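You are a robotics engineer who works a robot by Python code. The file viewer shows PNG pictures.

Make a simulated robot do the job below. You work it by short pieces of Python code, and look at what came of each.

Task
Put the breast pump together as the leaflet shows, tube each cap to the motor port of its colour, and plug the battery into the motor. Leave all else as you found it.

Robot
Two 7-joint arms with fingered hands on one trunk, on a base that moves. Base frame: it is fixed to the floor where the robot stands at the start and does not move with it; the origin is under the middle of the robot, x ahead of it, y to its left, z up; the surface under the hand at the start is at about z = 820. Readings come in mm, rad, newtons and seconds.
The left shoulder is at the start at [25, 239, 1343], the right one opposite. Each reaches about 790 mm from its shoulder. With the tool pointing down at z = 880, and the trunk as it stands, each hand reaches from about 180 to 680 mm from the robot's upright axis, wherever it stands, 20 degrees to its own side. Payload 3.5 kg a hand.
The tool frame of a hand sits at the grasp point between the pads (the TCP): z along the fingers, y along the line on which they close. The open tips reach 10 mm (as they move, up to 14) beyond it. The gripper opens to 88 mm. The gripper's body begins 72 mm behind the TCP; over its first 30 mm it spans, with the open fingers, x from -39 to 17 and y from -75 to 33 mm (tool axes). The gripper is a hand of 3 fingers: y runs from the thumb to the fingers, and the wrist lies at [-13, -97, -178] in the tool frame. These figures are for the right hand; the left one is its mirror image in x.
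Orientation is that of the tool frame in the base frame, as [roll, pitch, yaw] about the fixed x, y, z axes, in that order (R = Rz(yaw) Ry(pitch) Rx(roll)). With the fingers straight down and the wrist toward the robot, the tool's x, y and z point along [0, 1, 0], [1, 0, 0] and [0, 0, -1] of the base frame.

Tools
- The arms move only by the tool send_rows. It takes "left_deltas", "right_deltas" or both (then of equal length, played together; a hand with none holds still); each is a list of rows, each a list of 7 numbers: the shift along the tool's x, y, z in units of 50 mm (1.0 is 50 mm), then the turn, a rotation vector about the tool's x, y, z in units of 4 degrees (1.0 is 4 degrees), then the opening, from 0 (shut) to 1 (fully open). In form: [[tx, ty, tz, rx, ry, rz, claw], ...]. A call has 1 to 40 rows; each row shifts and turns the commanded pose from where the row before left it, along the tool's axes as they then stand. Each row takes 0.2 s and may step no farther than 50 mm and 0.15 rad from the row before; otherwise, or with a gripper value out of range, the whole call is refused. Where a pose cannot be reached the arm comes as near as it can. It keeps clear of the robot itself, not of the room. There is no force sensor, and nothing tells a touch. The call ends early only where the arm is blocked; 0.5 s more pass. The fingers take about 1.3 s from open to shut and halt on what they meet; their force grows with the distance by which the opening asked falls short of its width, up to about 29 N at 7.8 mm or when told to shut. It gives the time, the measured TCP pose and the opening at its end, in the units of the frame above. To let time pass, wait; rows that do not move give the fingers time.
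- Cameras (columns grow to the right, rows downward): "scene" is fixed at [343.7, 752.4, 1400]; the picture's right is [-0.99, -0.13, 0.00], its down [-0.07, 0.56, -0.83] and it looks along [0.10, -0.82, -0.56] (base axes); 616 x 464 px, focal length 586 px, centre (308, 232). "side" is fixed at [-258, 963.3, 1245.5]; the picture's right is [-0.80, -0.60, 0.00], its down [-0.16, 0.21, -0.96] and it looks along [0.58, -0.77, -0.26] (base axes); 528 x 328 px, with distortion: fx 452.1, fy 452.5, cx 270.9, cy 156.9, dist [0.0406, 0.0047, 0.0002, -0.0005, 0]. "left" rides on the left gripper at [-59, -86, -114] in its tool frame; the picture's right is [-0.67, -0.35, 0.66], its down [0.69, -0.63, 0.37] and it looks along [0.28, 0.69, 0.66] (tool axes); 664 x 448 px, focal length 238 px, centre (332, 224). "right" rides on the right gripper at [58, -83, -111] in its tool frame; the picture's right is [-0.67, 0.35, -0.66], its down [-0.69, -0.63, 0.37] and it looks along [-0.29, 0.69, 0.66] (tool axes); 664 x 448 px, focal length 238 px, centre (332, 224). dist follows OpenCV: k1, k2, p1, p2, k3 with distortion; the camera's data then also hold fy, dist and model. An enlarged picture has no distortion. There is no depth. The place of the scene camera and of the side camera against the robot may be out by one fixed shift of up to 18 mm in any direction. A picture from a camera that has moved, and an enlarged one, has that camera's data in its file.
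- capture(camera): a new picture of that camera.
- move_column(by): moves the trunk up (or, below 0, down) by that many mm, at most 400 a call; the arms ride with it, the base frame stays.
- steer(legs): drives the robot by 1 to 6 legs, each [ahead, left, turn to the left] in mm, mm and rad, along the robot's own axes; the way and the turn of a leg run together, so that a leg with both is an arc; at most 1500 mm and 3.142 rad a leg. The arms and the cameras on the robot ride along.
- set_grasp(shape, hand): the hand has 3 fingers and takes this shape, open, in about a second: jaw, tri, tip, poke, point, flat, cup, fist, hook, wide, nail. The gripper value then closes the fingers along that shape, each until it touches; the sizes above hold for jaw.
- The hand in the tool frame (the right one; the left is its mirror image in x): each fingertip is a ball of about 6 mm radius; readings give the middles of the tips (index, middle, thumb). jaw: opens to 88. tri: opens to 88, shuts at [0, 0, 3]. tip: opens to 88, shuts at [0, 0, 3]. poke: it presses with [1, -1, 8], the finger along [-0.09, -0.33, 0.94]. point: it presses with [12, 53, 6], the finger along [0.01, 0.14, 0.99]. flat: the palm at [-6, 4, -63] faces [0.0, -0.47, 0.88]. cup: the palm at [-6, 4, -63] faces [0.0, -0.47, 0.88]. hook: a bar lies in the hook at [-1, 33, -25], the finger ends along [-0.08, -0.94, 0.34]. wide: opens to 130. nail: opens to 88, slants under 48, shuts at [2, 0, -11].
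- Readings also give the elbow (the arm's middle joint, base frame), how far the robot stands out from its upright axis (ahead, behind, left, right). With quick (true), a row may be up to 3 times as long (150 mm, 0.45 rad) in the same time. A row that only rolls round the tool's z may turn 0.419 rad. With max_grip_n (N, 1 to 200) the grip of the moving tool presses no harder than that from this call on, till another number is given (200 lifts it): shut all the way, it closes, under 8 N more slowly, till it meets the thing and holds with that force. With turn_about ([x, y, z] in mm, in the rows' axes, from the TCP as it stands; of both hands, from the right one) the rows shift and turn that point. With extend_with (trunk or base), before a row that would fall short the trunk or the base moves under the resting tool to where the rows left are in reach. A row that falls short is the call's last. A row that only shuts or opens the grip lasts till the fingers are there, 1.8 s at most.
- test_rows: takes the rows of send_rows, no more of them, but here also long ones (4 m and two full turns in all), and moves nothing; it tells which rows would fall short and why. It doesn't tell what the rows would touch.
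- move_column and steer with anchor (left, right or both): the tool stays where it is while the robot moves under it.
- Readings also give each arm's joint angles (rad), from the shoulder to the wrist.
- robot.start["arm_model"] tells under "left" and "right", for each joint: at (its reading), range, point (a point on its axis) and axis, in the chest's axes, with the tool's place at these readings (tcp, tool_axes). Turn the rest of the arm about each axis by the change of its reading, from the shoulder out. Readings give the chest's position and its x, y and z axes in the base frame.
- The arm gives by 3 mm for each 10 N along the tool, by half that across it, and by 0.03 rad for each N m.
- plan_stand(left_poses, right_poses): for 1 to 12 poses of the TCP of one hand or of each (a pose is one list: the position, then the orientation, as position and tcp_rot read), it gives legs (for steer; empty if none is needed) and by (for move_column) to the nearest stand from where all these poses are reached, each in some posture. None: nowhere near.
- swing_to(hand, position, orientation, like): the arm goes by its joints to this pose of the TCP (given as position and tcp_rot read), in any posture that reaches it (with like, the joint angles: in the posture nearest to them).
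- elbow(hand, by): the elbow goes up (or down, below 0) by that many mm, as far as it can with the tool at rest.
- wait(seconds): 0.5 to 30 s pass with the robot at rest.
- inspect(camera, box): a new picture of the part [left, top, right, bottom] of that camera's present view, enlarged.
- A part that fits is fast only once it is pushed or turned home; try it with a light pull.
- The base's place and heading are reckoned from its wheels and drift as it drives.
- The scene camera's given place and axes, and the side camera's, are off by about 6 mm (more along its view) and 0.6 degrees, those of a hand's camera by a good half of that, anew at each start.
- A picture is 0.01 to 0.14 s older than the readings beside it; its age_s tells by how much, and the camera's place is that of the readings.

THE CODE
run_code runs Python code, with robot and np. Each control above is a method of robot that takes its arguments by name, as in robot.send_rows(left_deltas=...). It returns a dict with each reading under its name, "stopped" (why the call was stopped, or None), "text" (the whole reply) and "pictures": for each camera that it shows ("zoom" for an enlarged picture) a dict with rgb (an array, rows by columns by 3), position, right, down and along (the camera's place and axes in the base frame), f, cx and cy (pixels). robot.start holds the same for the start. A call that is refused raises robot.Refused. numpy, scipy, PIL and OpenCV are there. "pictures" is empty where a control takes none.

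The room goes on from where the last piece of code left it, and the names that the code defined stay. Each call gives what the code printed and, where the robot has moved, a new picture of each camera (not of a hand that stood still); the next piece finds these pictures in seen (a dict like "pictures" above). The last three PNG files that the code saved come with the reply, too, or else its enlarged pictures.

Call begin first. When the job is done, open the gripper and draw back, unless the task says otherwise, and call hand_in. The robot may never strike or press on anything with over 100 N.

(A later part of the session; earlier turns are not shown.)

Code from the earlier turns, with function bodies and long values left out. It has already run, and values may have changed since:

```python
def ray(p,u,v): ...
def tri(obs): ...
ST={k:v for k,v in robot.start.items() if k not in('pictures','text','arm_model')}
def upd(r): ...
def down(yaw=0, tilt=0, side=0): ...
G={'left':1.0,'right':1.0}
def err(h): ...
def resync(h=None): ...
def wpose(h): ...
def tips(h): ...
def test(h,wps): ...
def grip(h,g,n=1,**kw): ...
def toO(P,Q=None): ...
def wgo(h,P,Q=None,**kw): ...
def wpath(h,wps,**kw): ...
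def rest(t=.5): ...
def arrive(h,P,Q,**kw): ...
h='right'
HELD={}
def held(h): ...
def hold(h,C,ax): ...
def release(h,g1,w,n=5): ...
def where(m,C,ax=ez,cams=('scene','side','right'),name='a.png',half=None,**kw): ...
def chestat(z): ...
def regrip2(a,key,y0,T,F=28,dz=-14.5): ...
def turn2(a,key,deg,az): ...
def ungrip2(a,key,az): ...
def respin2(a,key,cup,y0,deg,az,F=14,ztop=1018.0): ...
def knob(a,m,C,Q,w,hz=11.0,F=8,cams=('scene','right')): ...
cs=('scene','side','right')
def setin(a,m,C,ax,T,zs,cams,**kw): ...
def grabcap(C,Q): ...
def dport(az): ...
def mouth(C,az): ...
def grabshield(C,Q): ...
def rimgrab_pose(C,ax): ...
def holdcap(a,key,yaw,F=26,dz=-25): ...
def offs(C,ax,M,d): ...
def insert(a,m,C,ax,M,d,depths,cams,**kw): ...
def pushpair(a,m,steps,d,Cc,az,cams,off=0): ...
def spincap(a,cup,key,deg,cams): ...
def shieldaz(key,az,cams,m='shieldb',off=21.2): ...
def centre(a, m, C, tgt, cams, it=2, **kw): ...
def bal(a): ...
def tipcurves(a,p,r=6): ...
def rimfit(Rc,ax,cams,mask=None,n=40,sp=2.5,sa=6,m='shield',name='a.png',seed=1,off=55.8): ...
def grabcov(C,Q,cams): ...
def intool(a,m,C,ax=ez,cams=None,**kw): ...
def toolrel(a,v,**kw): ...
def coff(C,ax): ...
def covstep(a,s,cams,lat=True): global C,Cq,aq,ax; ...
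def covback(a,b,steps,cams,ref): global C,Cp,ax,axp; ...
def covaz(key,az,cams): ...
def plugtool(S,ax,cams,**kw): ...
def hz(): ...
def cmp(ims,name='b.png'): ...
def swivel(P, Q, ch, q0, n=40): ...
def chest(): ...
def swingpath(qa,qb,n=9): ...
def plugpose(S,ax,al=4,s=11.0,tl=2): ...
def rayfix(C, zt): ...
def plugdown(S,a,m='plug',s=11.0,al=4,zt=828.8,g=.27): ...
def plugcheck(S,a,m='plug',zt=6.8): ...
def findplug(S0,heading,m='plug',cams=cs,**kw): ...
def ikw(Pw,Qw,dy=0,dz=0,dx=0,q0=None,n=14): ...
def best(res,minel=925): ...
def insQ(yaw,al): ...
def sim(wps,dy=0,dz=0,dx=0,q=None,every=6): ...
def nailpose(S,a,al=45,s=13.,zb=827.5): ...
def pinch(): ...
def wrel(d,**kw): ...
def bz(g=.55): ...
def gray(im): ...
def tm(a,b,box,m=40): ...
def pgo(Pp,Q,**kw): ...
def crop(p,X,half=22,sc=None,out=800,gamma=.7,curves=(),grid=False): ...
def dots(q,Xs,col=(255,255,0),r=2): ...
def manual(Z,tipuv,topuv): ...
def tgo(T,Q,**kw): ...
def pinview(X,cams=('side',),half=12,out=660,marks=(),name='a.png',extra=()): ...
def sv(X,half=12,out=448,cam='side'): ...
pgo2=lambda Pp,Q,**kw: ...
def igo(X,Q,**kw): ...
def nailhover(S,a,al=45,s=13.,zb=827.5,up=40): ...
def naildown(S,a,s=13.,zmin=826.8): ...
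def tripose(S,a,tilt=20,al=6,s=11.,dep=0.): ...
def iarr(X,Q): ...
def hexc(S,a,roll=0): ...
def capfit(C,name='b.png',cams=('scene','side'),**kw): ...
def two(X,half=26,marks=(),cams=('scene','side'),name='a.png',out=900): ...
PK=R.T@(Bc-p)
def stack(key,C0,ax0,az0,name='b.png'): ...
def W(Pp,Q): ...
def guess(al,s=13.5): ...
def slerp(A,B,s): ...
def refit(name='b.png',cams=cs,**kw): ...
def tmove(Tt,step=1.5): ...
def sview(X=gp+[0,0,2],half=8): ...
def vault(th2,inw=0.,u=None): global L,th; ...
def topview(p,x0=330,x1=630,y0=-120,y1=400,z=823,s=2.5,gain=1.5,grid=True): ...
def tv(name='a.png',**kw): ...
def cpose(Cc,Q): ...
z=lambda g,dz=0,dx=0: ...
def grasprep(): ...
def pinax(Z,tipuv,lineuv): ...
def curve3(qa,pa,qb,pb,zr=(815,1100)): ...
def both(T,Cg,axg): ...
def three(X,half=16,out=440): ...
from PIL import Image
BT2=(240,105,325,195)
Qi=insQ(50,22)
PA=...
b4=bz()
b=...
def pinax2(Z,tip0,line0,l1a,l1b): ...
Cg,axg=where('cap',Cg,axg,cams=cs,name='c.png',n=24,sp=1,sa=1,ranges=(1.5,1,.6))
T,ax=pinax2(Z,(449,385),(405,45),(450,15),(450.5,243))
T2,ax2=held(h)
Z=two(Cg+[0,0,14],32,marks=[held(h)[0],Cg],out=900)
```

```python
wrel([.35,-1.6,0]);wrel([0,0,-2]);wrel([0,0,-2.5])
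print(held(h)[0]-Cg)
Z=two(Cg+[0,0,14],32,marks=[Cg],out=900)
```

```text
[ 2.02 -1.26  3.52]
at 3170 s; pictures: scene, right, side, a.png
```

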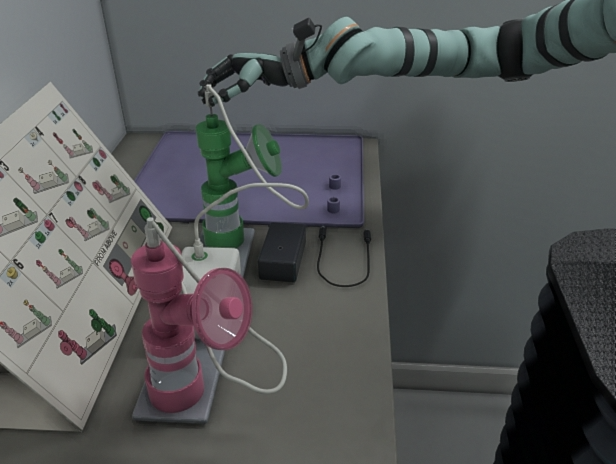

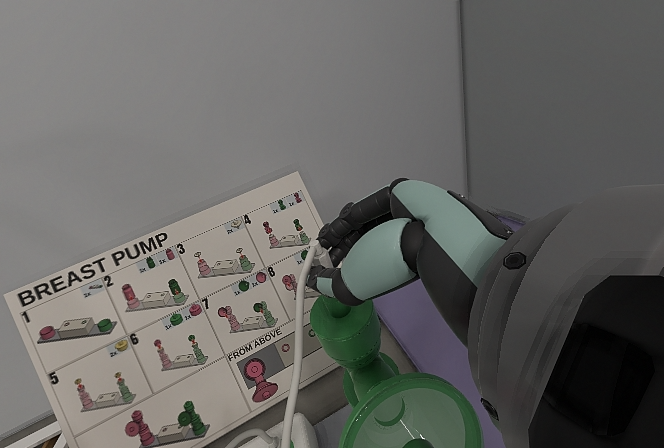

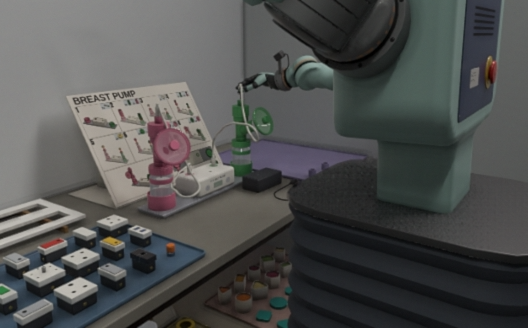

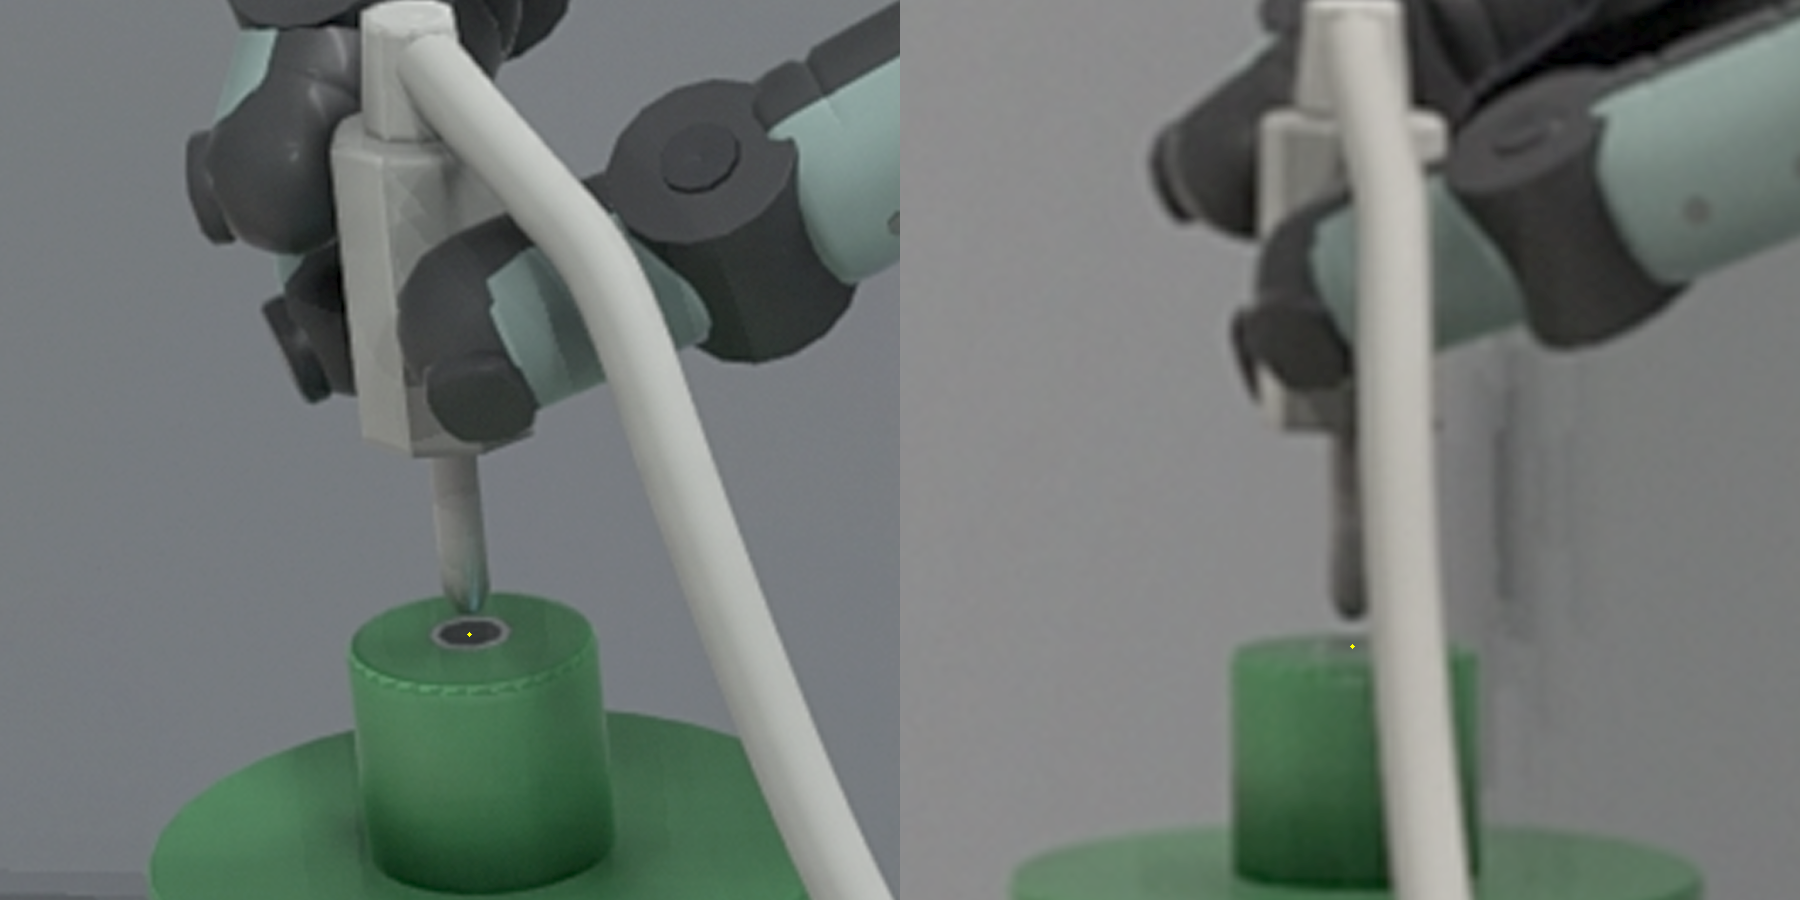

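```python
wrel([.1,-.4,0]); b5=bz()
for i in range(6):
    wrel([0,0,-1.5]);b=bz();print(i,err(h),tm(b5,b,(262,95,325,195)),ST['right_width'],held(h)[0]-Cg)
Z=two(Cg+[0,0,14],32,marks=[Cg],out=900);Image.fromarray(b).save('c.png')
```

```text
0 (array([ 1.39, -2.89, -1.71]), array([ 0.15,  0.6 , -0.23])) [ 0.09 -0.03  1.  ] 10.8 [ 0.71 -2.46  2.02]
1 (array([ 2.29, -2.19, -1.71]), array([ 0.15,  0.6 , -0.23])) [ 0.17 -0.04  1.  ] 10.8 [ 1.61 -1.76  0.52]
2 (array([ 1.29, -2.49, -1.81]), array([ 0.14,  0.46, -0.2 ])) [ 0.05 -1.09  1.  ] 10.8 [ 0.67 -2.06 -1.08]
3 (array([ 0.99, -1.69, -0.91]), array([ 0.02,  0.47, -0.19])) [-0.42 -3.2   0.99] 10.8 [ 0.37 -1.31 -1.67]
4 (array([ 0.09, -2.69, -1.01]), array([ 0.02,  0.47, -0.19])) [-0.78 -5.04  0.99] 10.8 [-0.53 -2.31 -3.27]
5 (array([ 0.19, -1.59, -1.81]), array([ 0.02,  0.47, -0.19])) [-1.11 -5.11  0.99] 10.9 [-0.43 -1.21 -5.57]
at 3177 s; pictures: scene, right, side, a.png, c.png
```

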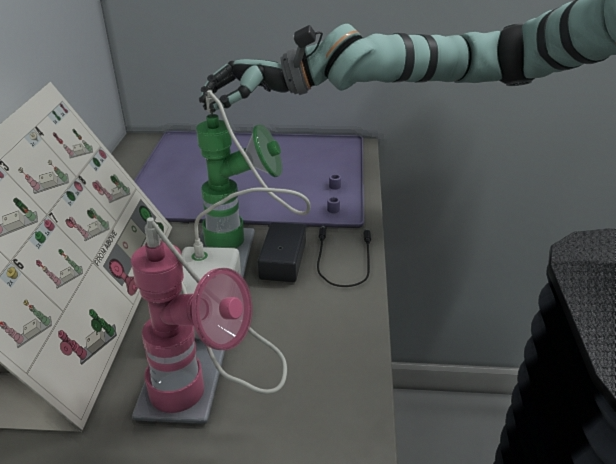

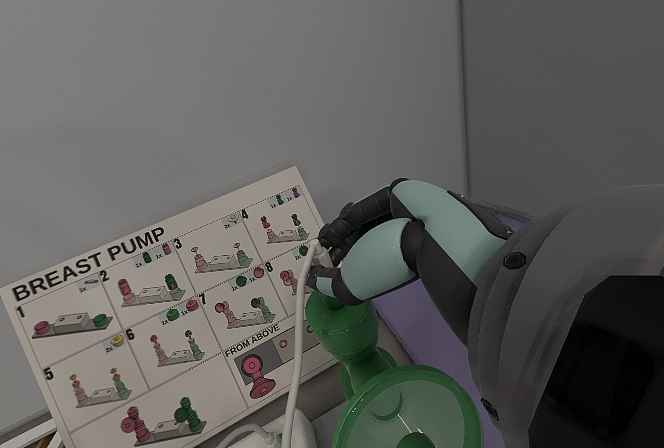

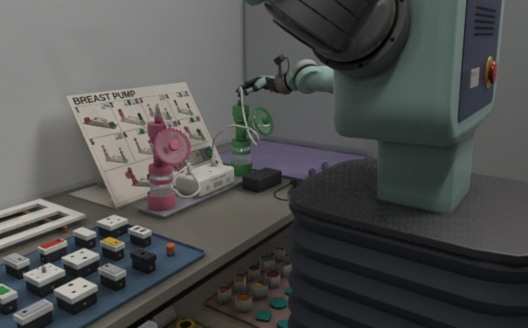

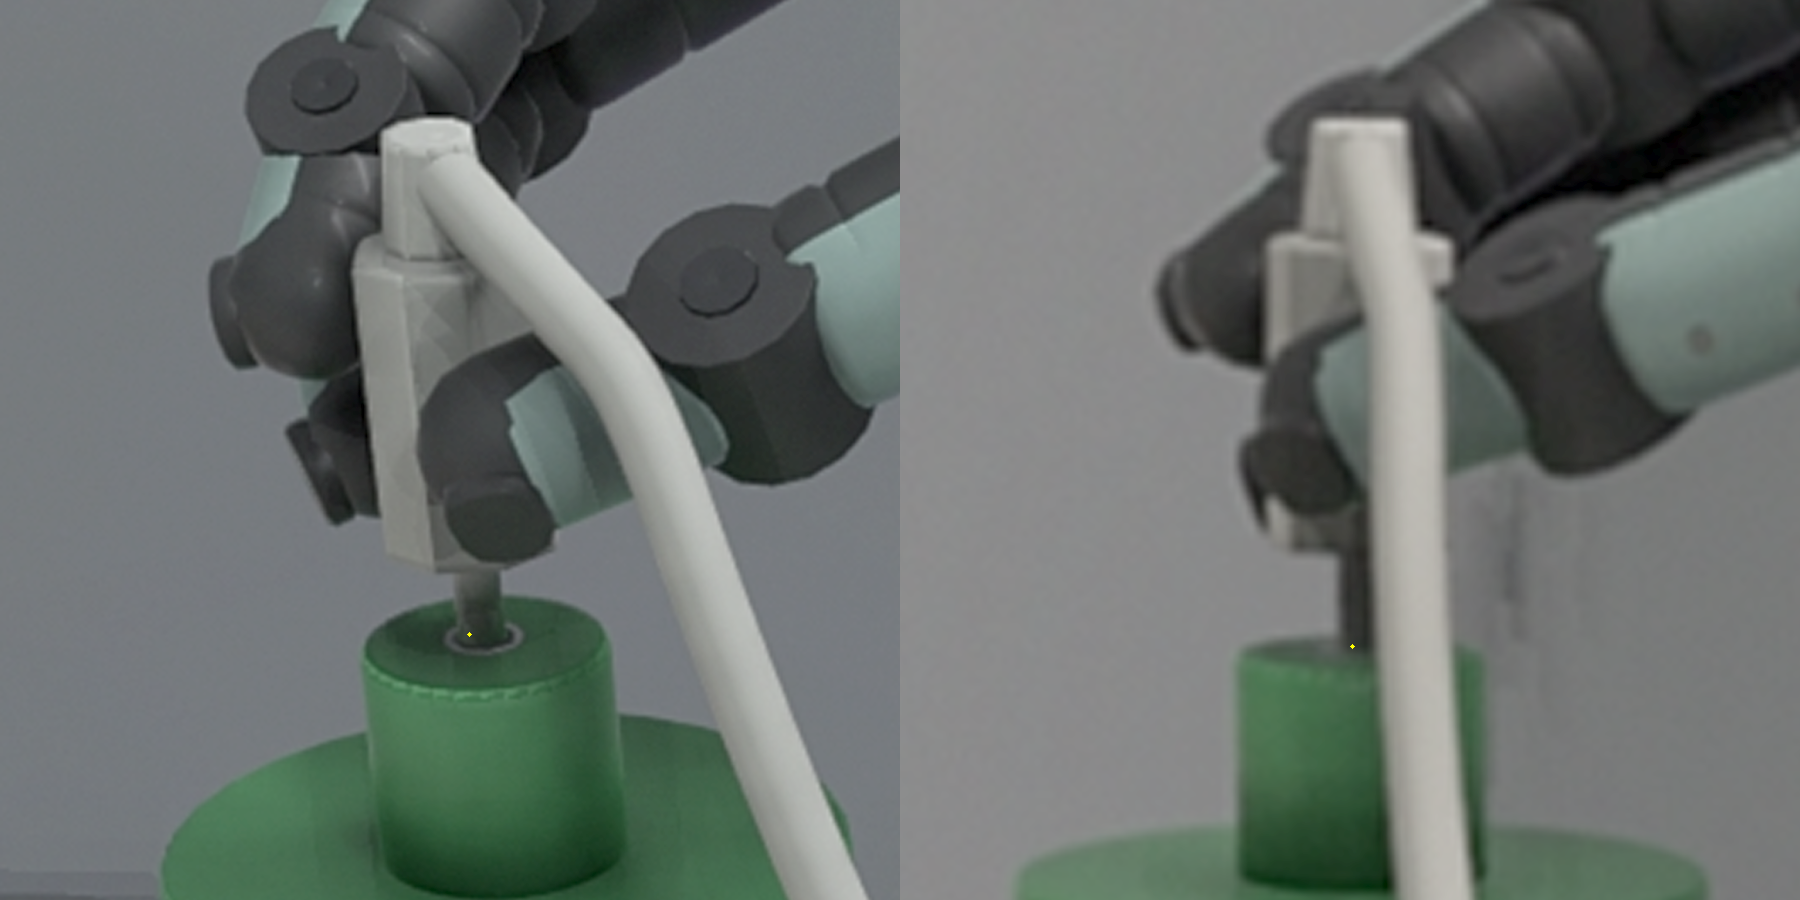

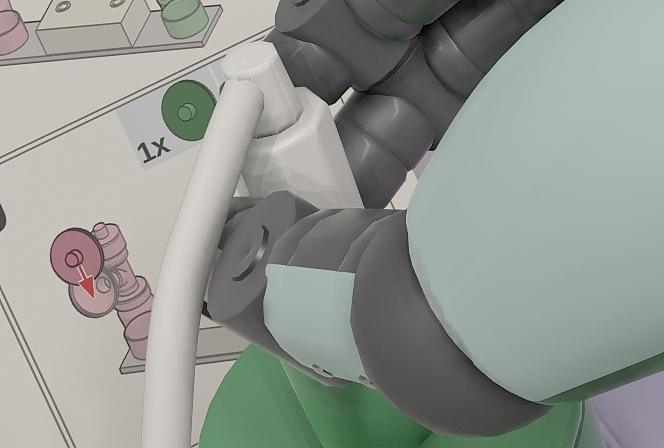

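```python
grip(h,0.0,2,max_grip_n=17);wrel([.4,0,0])
for i in range(5):
    wrel([0,0,-1.3]);b=bz();s=tm(b5,b,(262,95,325,195));print(i,err(h),s,ST['right_width'],held(h)[0]-Cg)
    if abs(s[0])>12 or s[2]<.8: break
Z=two(Cg+[0,0,14],32,marks=[Cg],out=900);Image.fromarray(b).save('c.png')
```

```text
right width 8.4 [[7.2, 8.8, 2.3], [-6.8, 9.6, 3.6], [1.4, -9.3, 2.2]]
0 (array([ 0.99, -2.19, -0.01]), array([ 0.02,  0.47, -0.19])) [ 3.91 -1.35  0.9 ] 7.4 [ 0.77 -1.81 -5.07]
1 (array([ 0.89, -2.69,  0.79]), array([-0.03,  0.27, -0.15])) [ 1.82 -4.94  0.92] 7.4 [ 0.76 -2.33 -5.57]
2 (array([ 0.79, -4.09,  0.99]), array([ 0.17,  0.03, -0.23])) [ 0.19 -7.31  0.92] 7.7 [ 0.76 -3.65 -6.67]
3 (array([ 0.29, -3.99,  1.89]), array([ 0.11, -0.08, -0.2 ])) [-1.14 -9.52  0.92] 7.7 [ 0.31 -3.57 -7.07]
4 (array([-0.61, -1.79,  2.59]), array([ 0.15, -0.12, -0.2 ])) [ -2.33 -12.07   0.94] 7.7 [-0.57 -1.36 -7.67]
at 3184 s; pictures: scene, right, side, a.png, c.png
```

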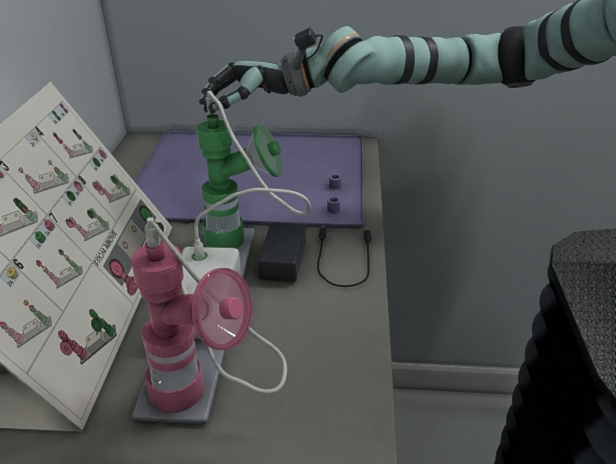

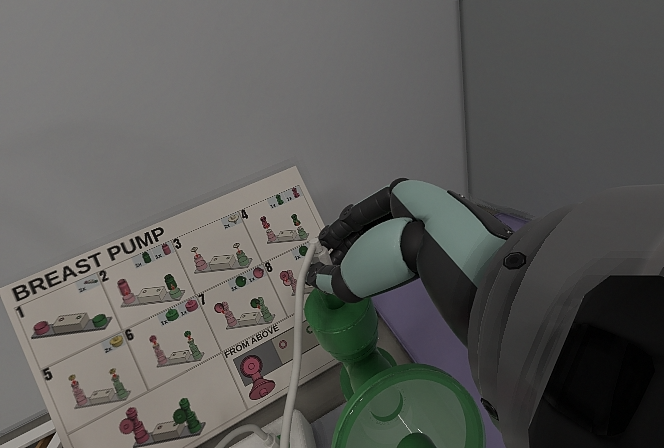

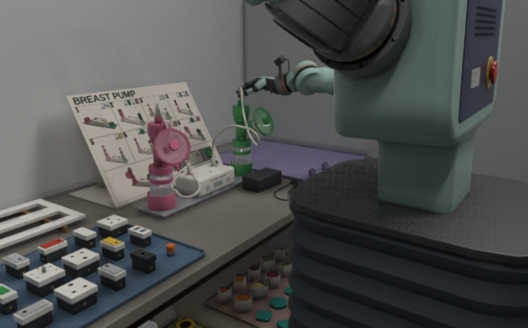

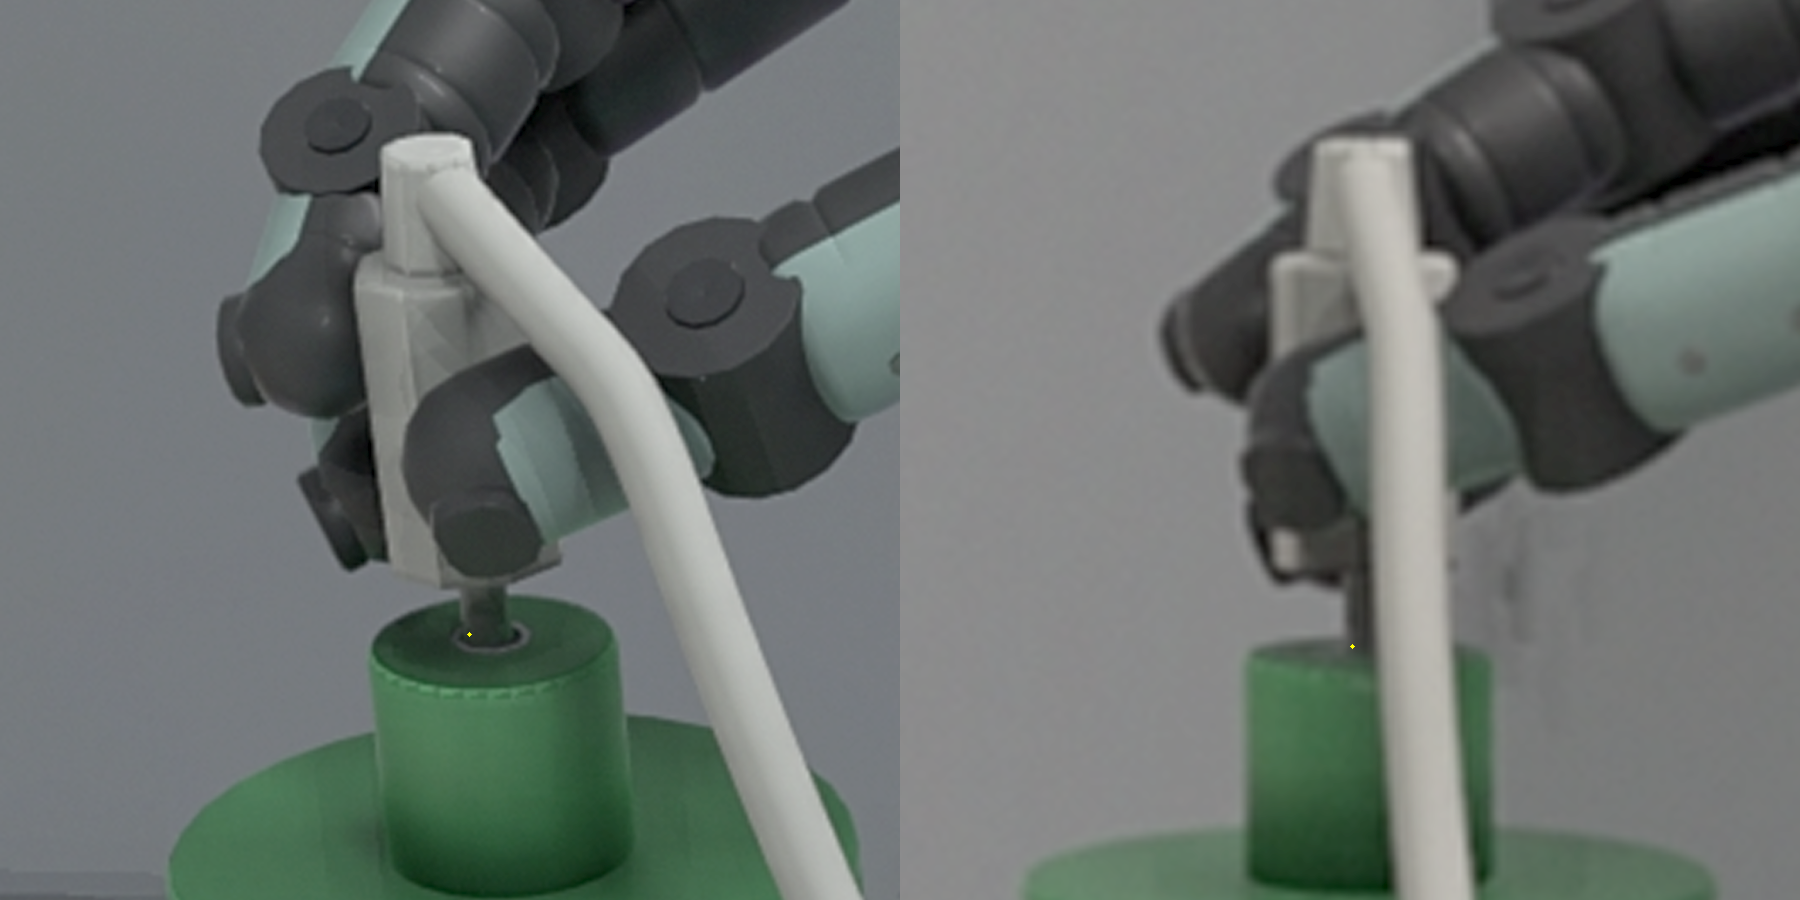

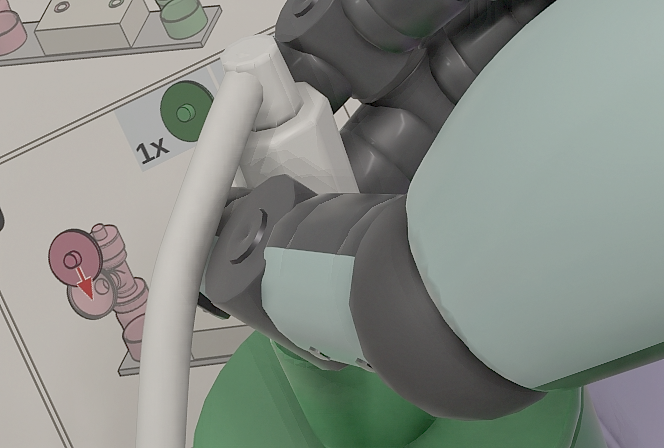

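```python
wrel([.5,0,0])
for i in range(7):
    wrel([.1,0,-1.2]);b=bz();s=tm(b5,b,(262,95,325,195));e=err(h)[0];print(i,e,s,ST['right_width'],held(h)[0]-Cg)
    if abs(s[0])>14 or s[2]<.75 or e[2]+1.7>7.5: break
Z=two(Cg+[0,0,14],32,marks=[Cg],out=900);Image.fromarray(b).save('c.png')
```

```text
0 [ 0.29 -2.79  2.79] [ -4.21 -16.04   0.95] 7.8 [ 0.93 -2.36 -8.67]
1 [ 0.29 -2.79  2.79] [ -5.45 -19.26   0.95] 7.8 [ 1.06 -2.38 -9.86]
2 [ 0.19 -2.39  2.59] [ -2.73 -31.47   0.95] 7.8 [  1.05  -1.99 -11.26]
3 [ 1.09 -2.59  3.29] [ -3.82 -38.1    0.94] 7.8 [  2.08  -2.21 -11.76]
4 [-0.31 -1.99  3.59] [  4.7  -40.     0.53] 7.7 [  0.72  -1.6  -12.66]
at 3190 s; pictures: scene, right, side, a.png, c.png
```

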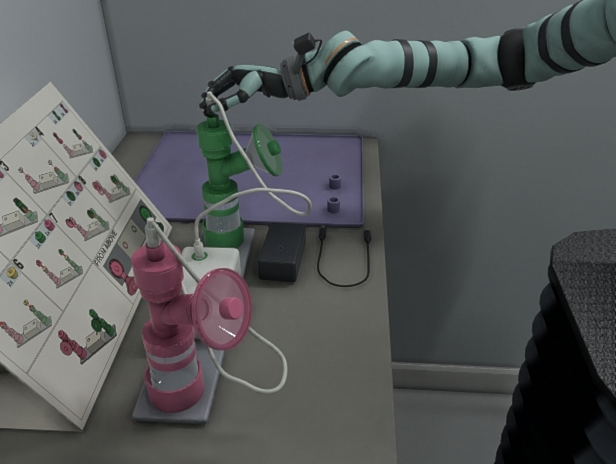

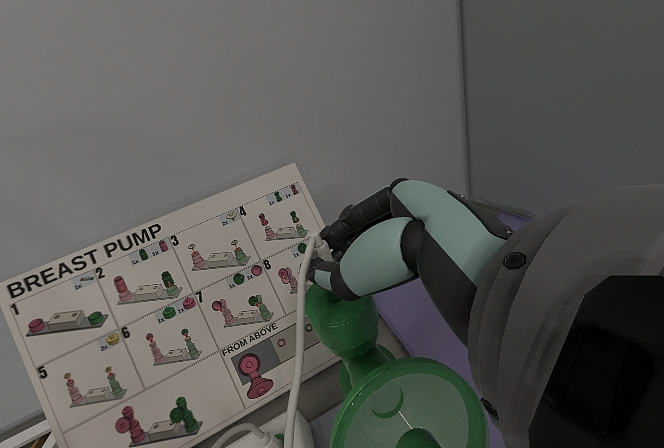

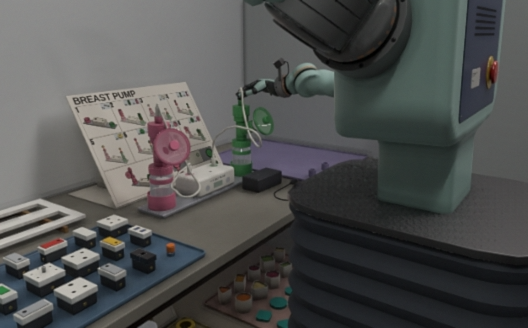

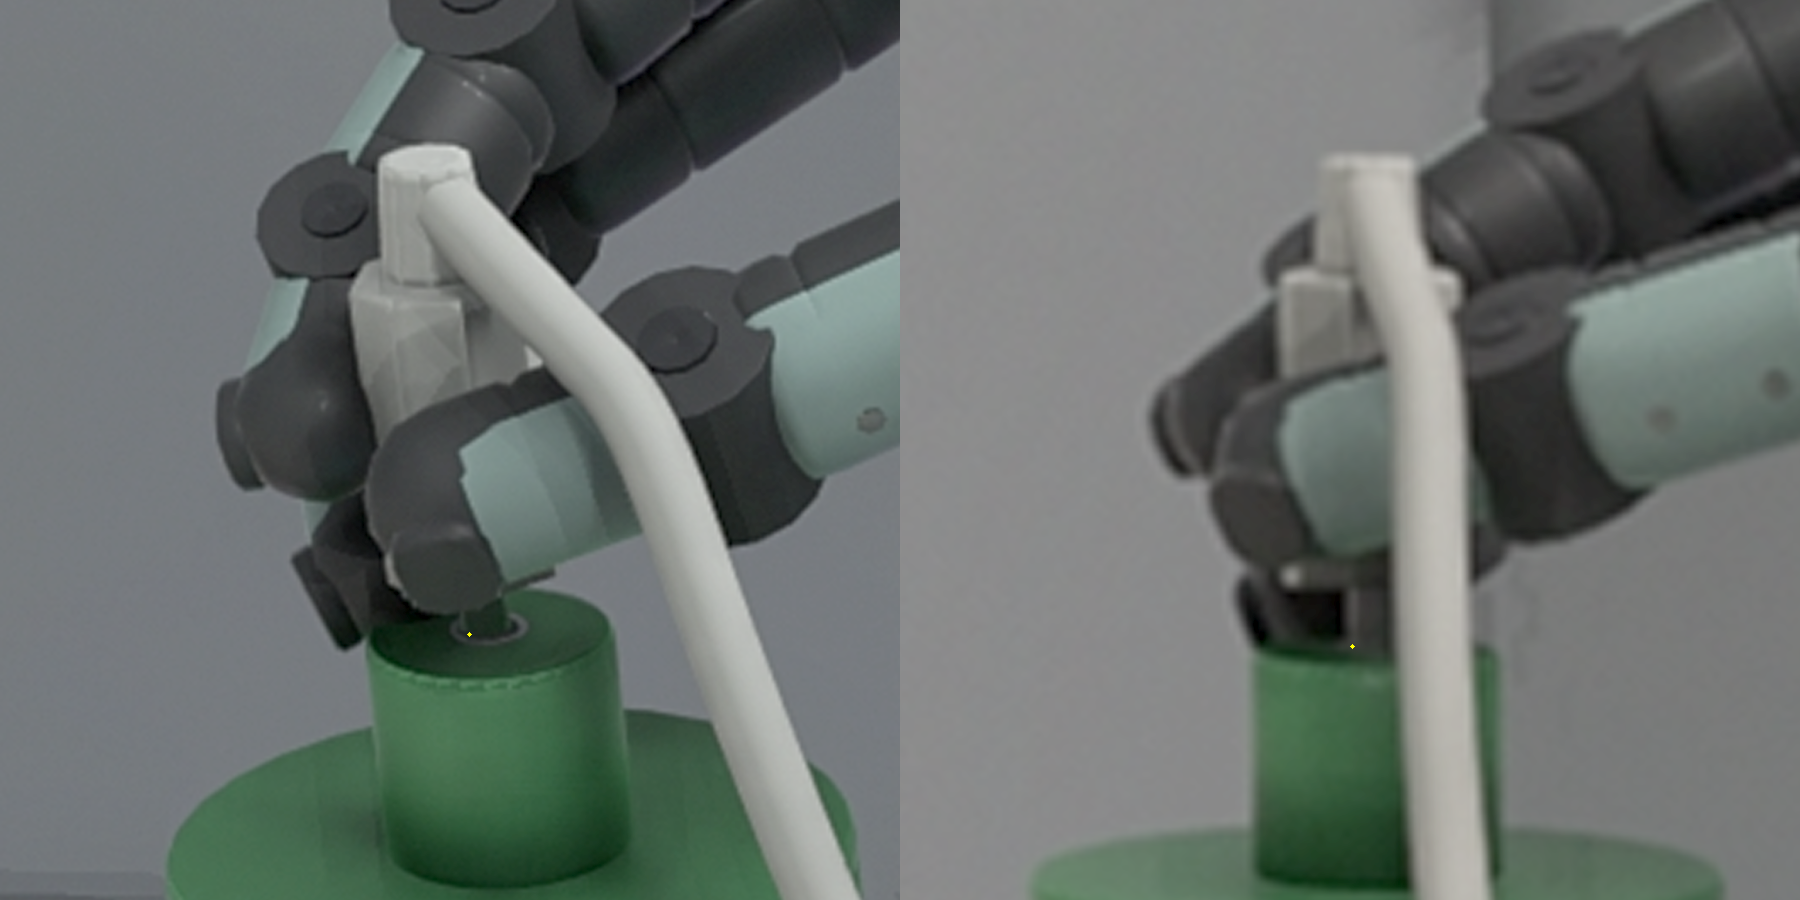

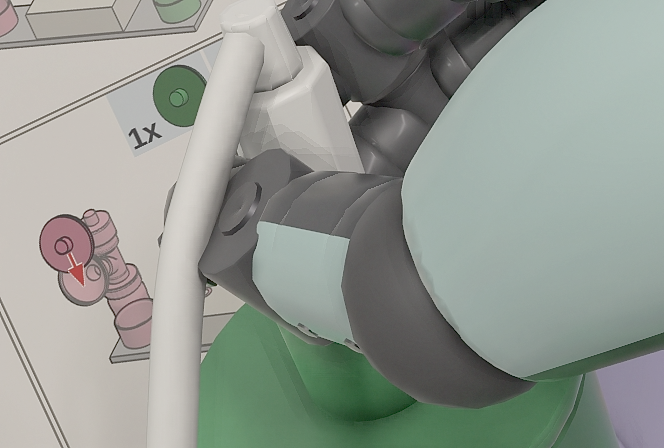

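```python
wrel([0,0,2]);wrel([0,0,2]);print(err(h))
release(h,.22,10)
Z=two(Cg+[0,0,14],32,marks=[Cg],out=900,name='b.png')
p,R=wpose(h)
wrel([0,0,3])
for i in range(3): wrel(-R[:,2]*7+[0,0,1.5])
Z=two(Cg+[0,0,14],32,marks=[Cg],out=900)
```

```text
(array([ 1.29, -3.29,  0.19]), array([ 0.07,  0.08, -0.23]))
right open 20.5
at 3198 s; pictures: scene, right, side, b.png, a.png
```

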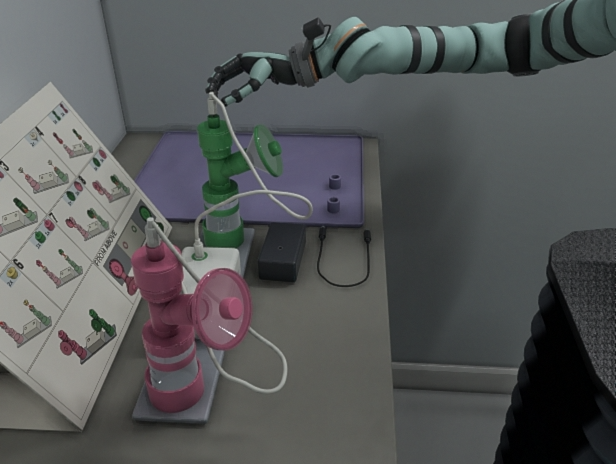

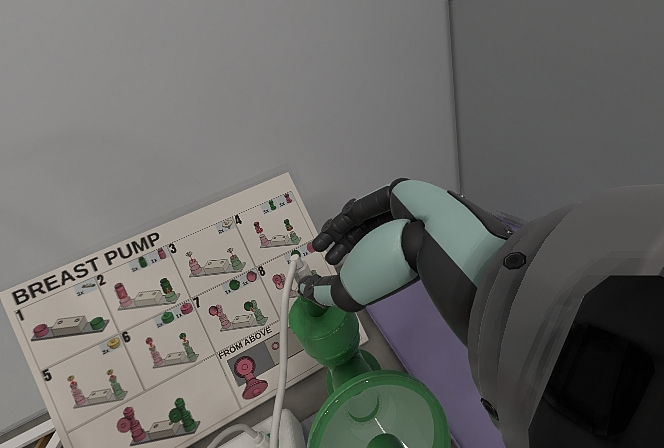

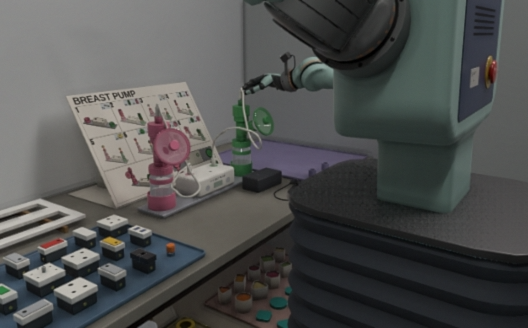

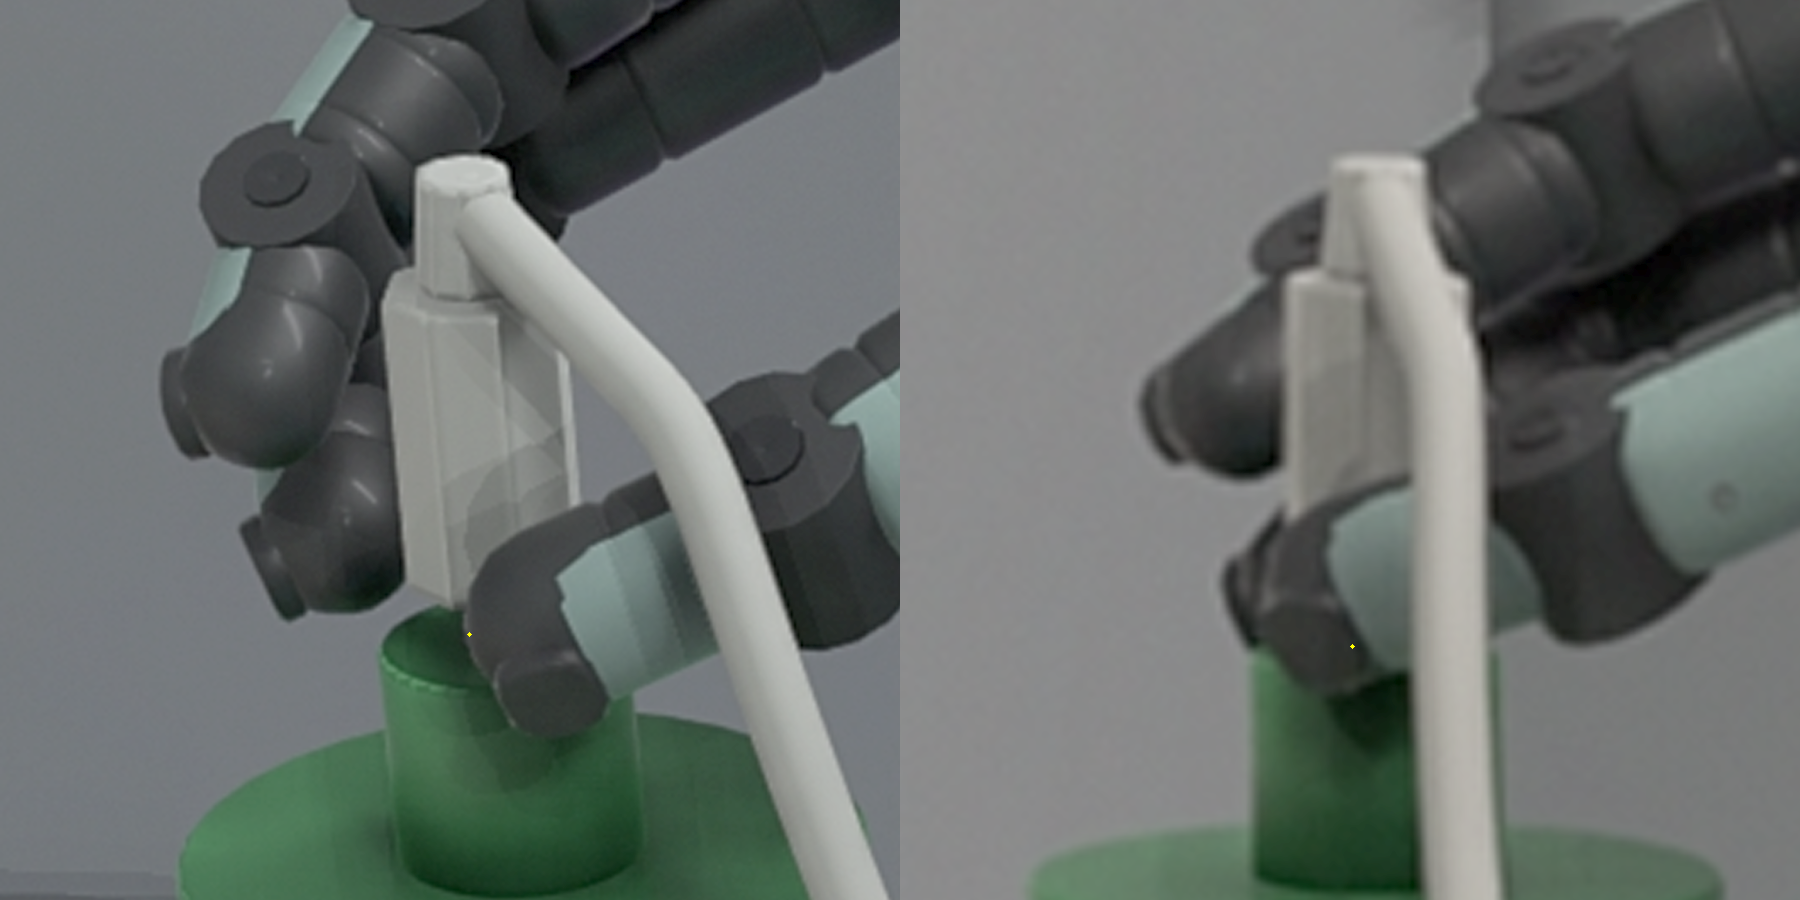

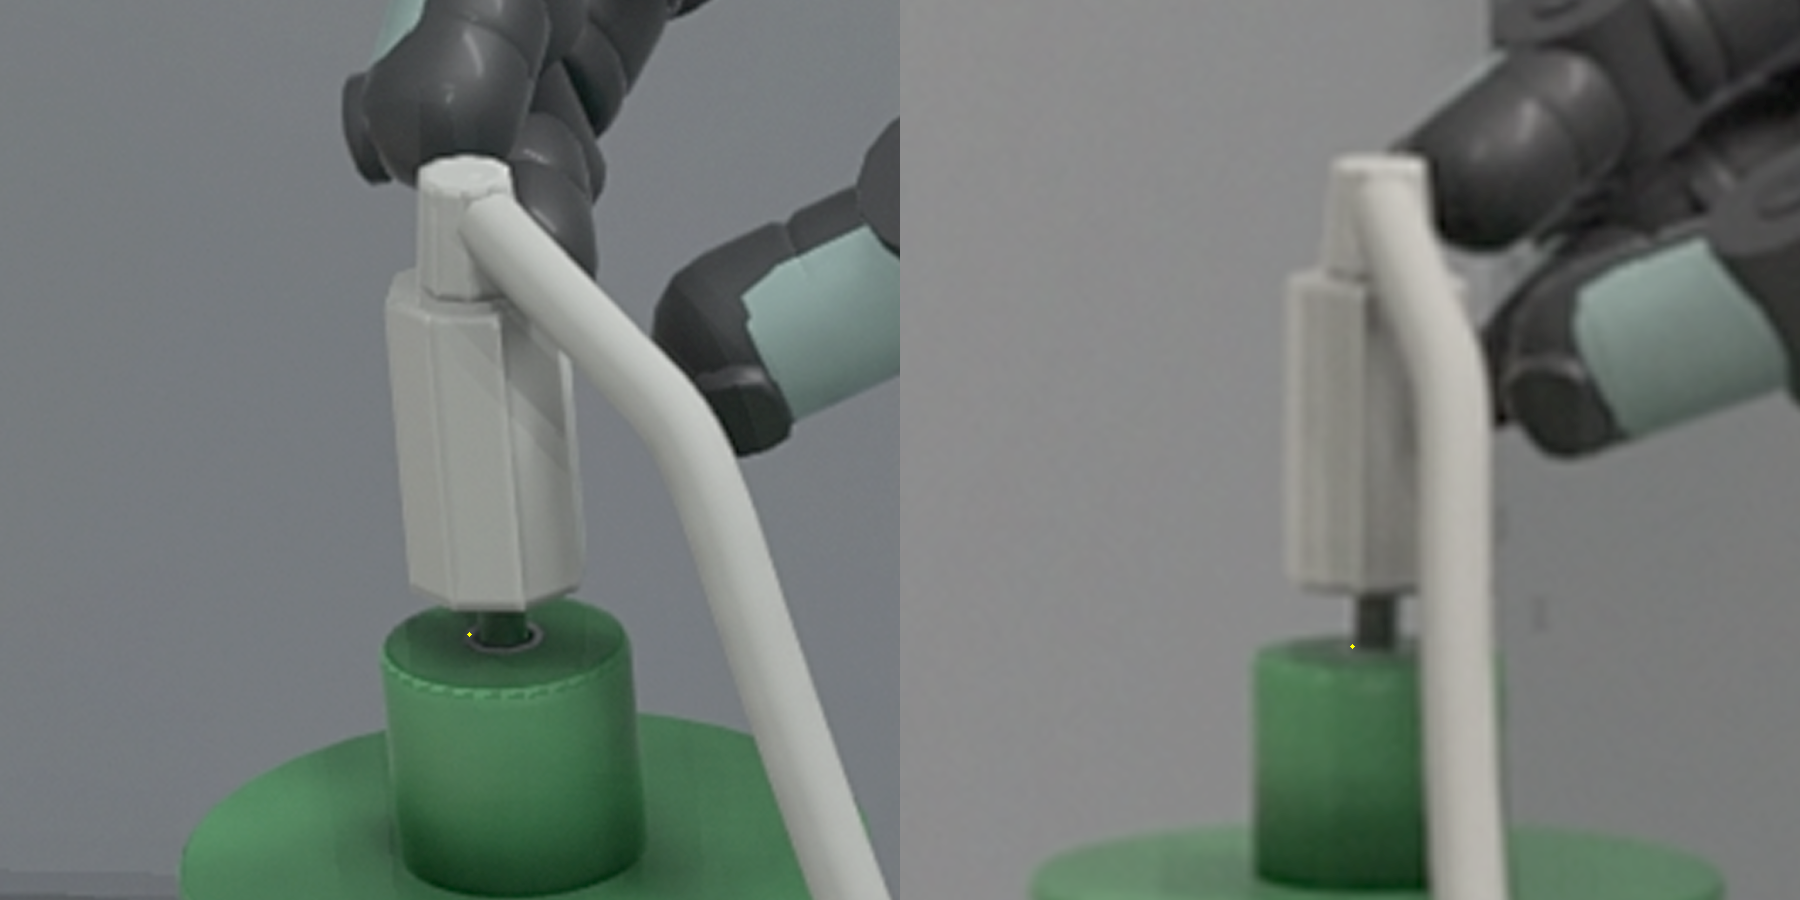

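```python
U,e=tri([(Z[0],464,176),(Z[1],478,165)]);print('top',U,e)
wrel([-15,-15,25]);wrel([-10,-10,35])
upd(robot.set_grasp(shape='poke',hand=h));G[h]=1.0;resync(h) if False else None
print(ST['right_fingertips'],ST['right_width'],PK)
for yaw in (0,-15,15,30):
    Qp=down(yaw,19,0);Pp=U+[0,0,6]-Qp@PK
    print(yaw,test(h,[toO(Pp+[0,0,50],Qp),toO(Pp+[0,0,-12],Qp)]))
```

```text
top [ 589.27  -13.73 1086.96] [0.06 0.06]
[[1.5, 4.5, 3.2], [-8.0, -2.2, -34.9], [9.4, -0.2, -32.7]] 0.0 [1.14 0.05 5.32]
0 every row is in reach
-15 every row is in reach
15 every row is in reach
30 every row is in reach
at 3202 s; pictures: scene, right, side
```

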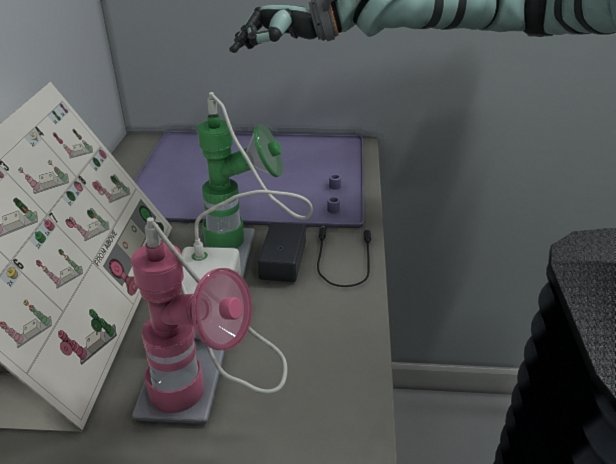

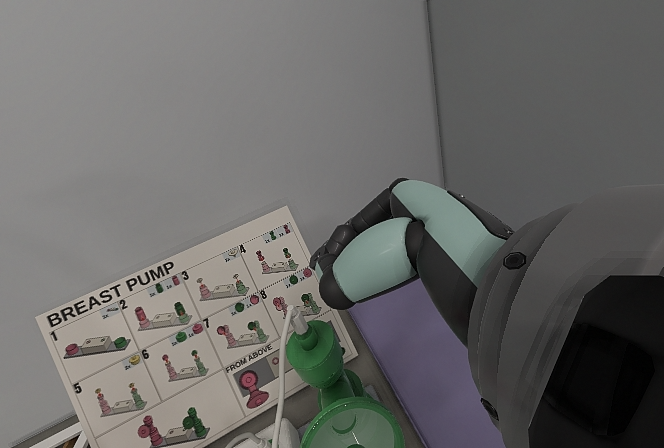

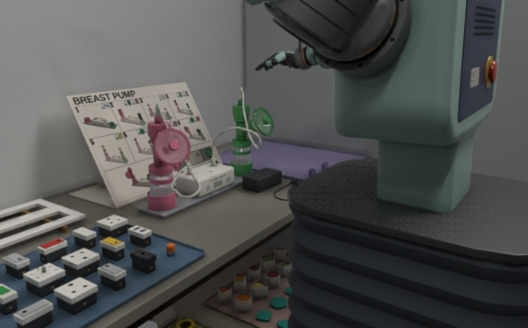

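```python
Qp=down(0,19,0);Pp=U+[0,0,6]-Qp@PK
p,R=wpose(h)
wpath(h,[(p+[0,0,10],slerp(R,Qp,.5)),(Pp+[-5,-5,55],Qp)],step=15,astep=4,quiet=True)
arrive(h,Pp+[0,0,12],Qp,step=8)
print(ST['right_fingertips'],tips(h)[0] if True else '')
p,R=wpose(h)
Z=two(U+[0,0,0],32,marks=[U,p+R@PK],out=900)
```

```text
right arrived [ 588.32  -14.27 1110.1 ] off [0.82 0.6  0.12] [ 0.29 -0.11  0.1 ] elb [205.0, -197.1, 1235.2]
[[2.1, 1.0, 3.5], [-7.9, -2.6, -38.8], [4.2, -3.3, -35.3]] [ 590.4   -12.15 1107.13]
at 3209 s; pictures: scene, right, side, a.png
```

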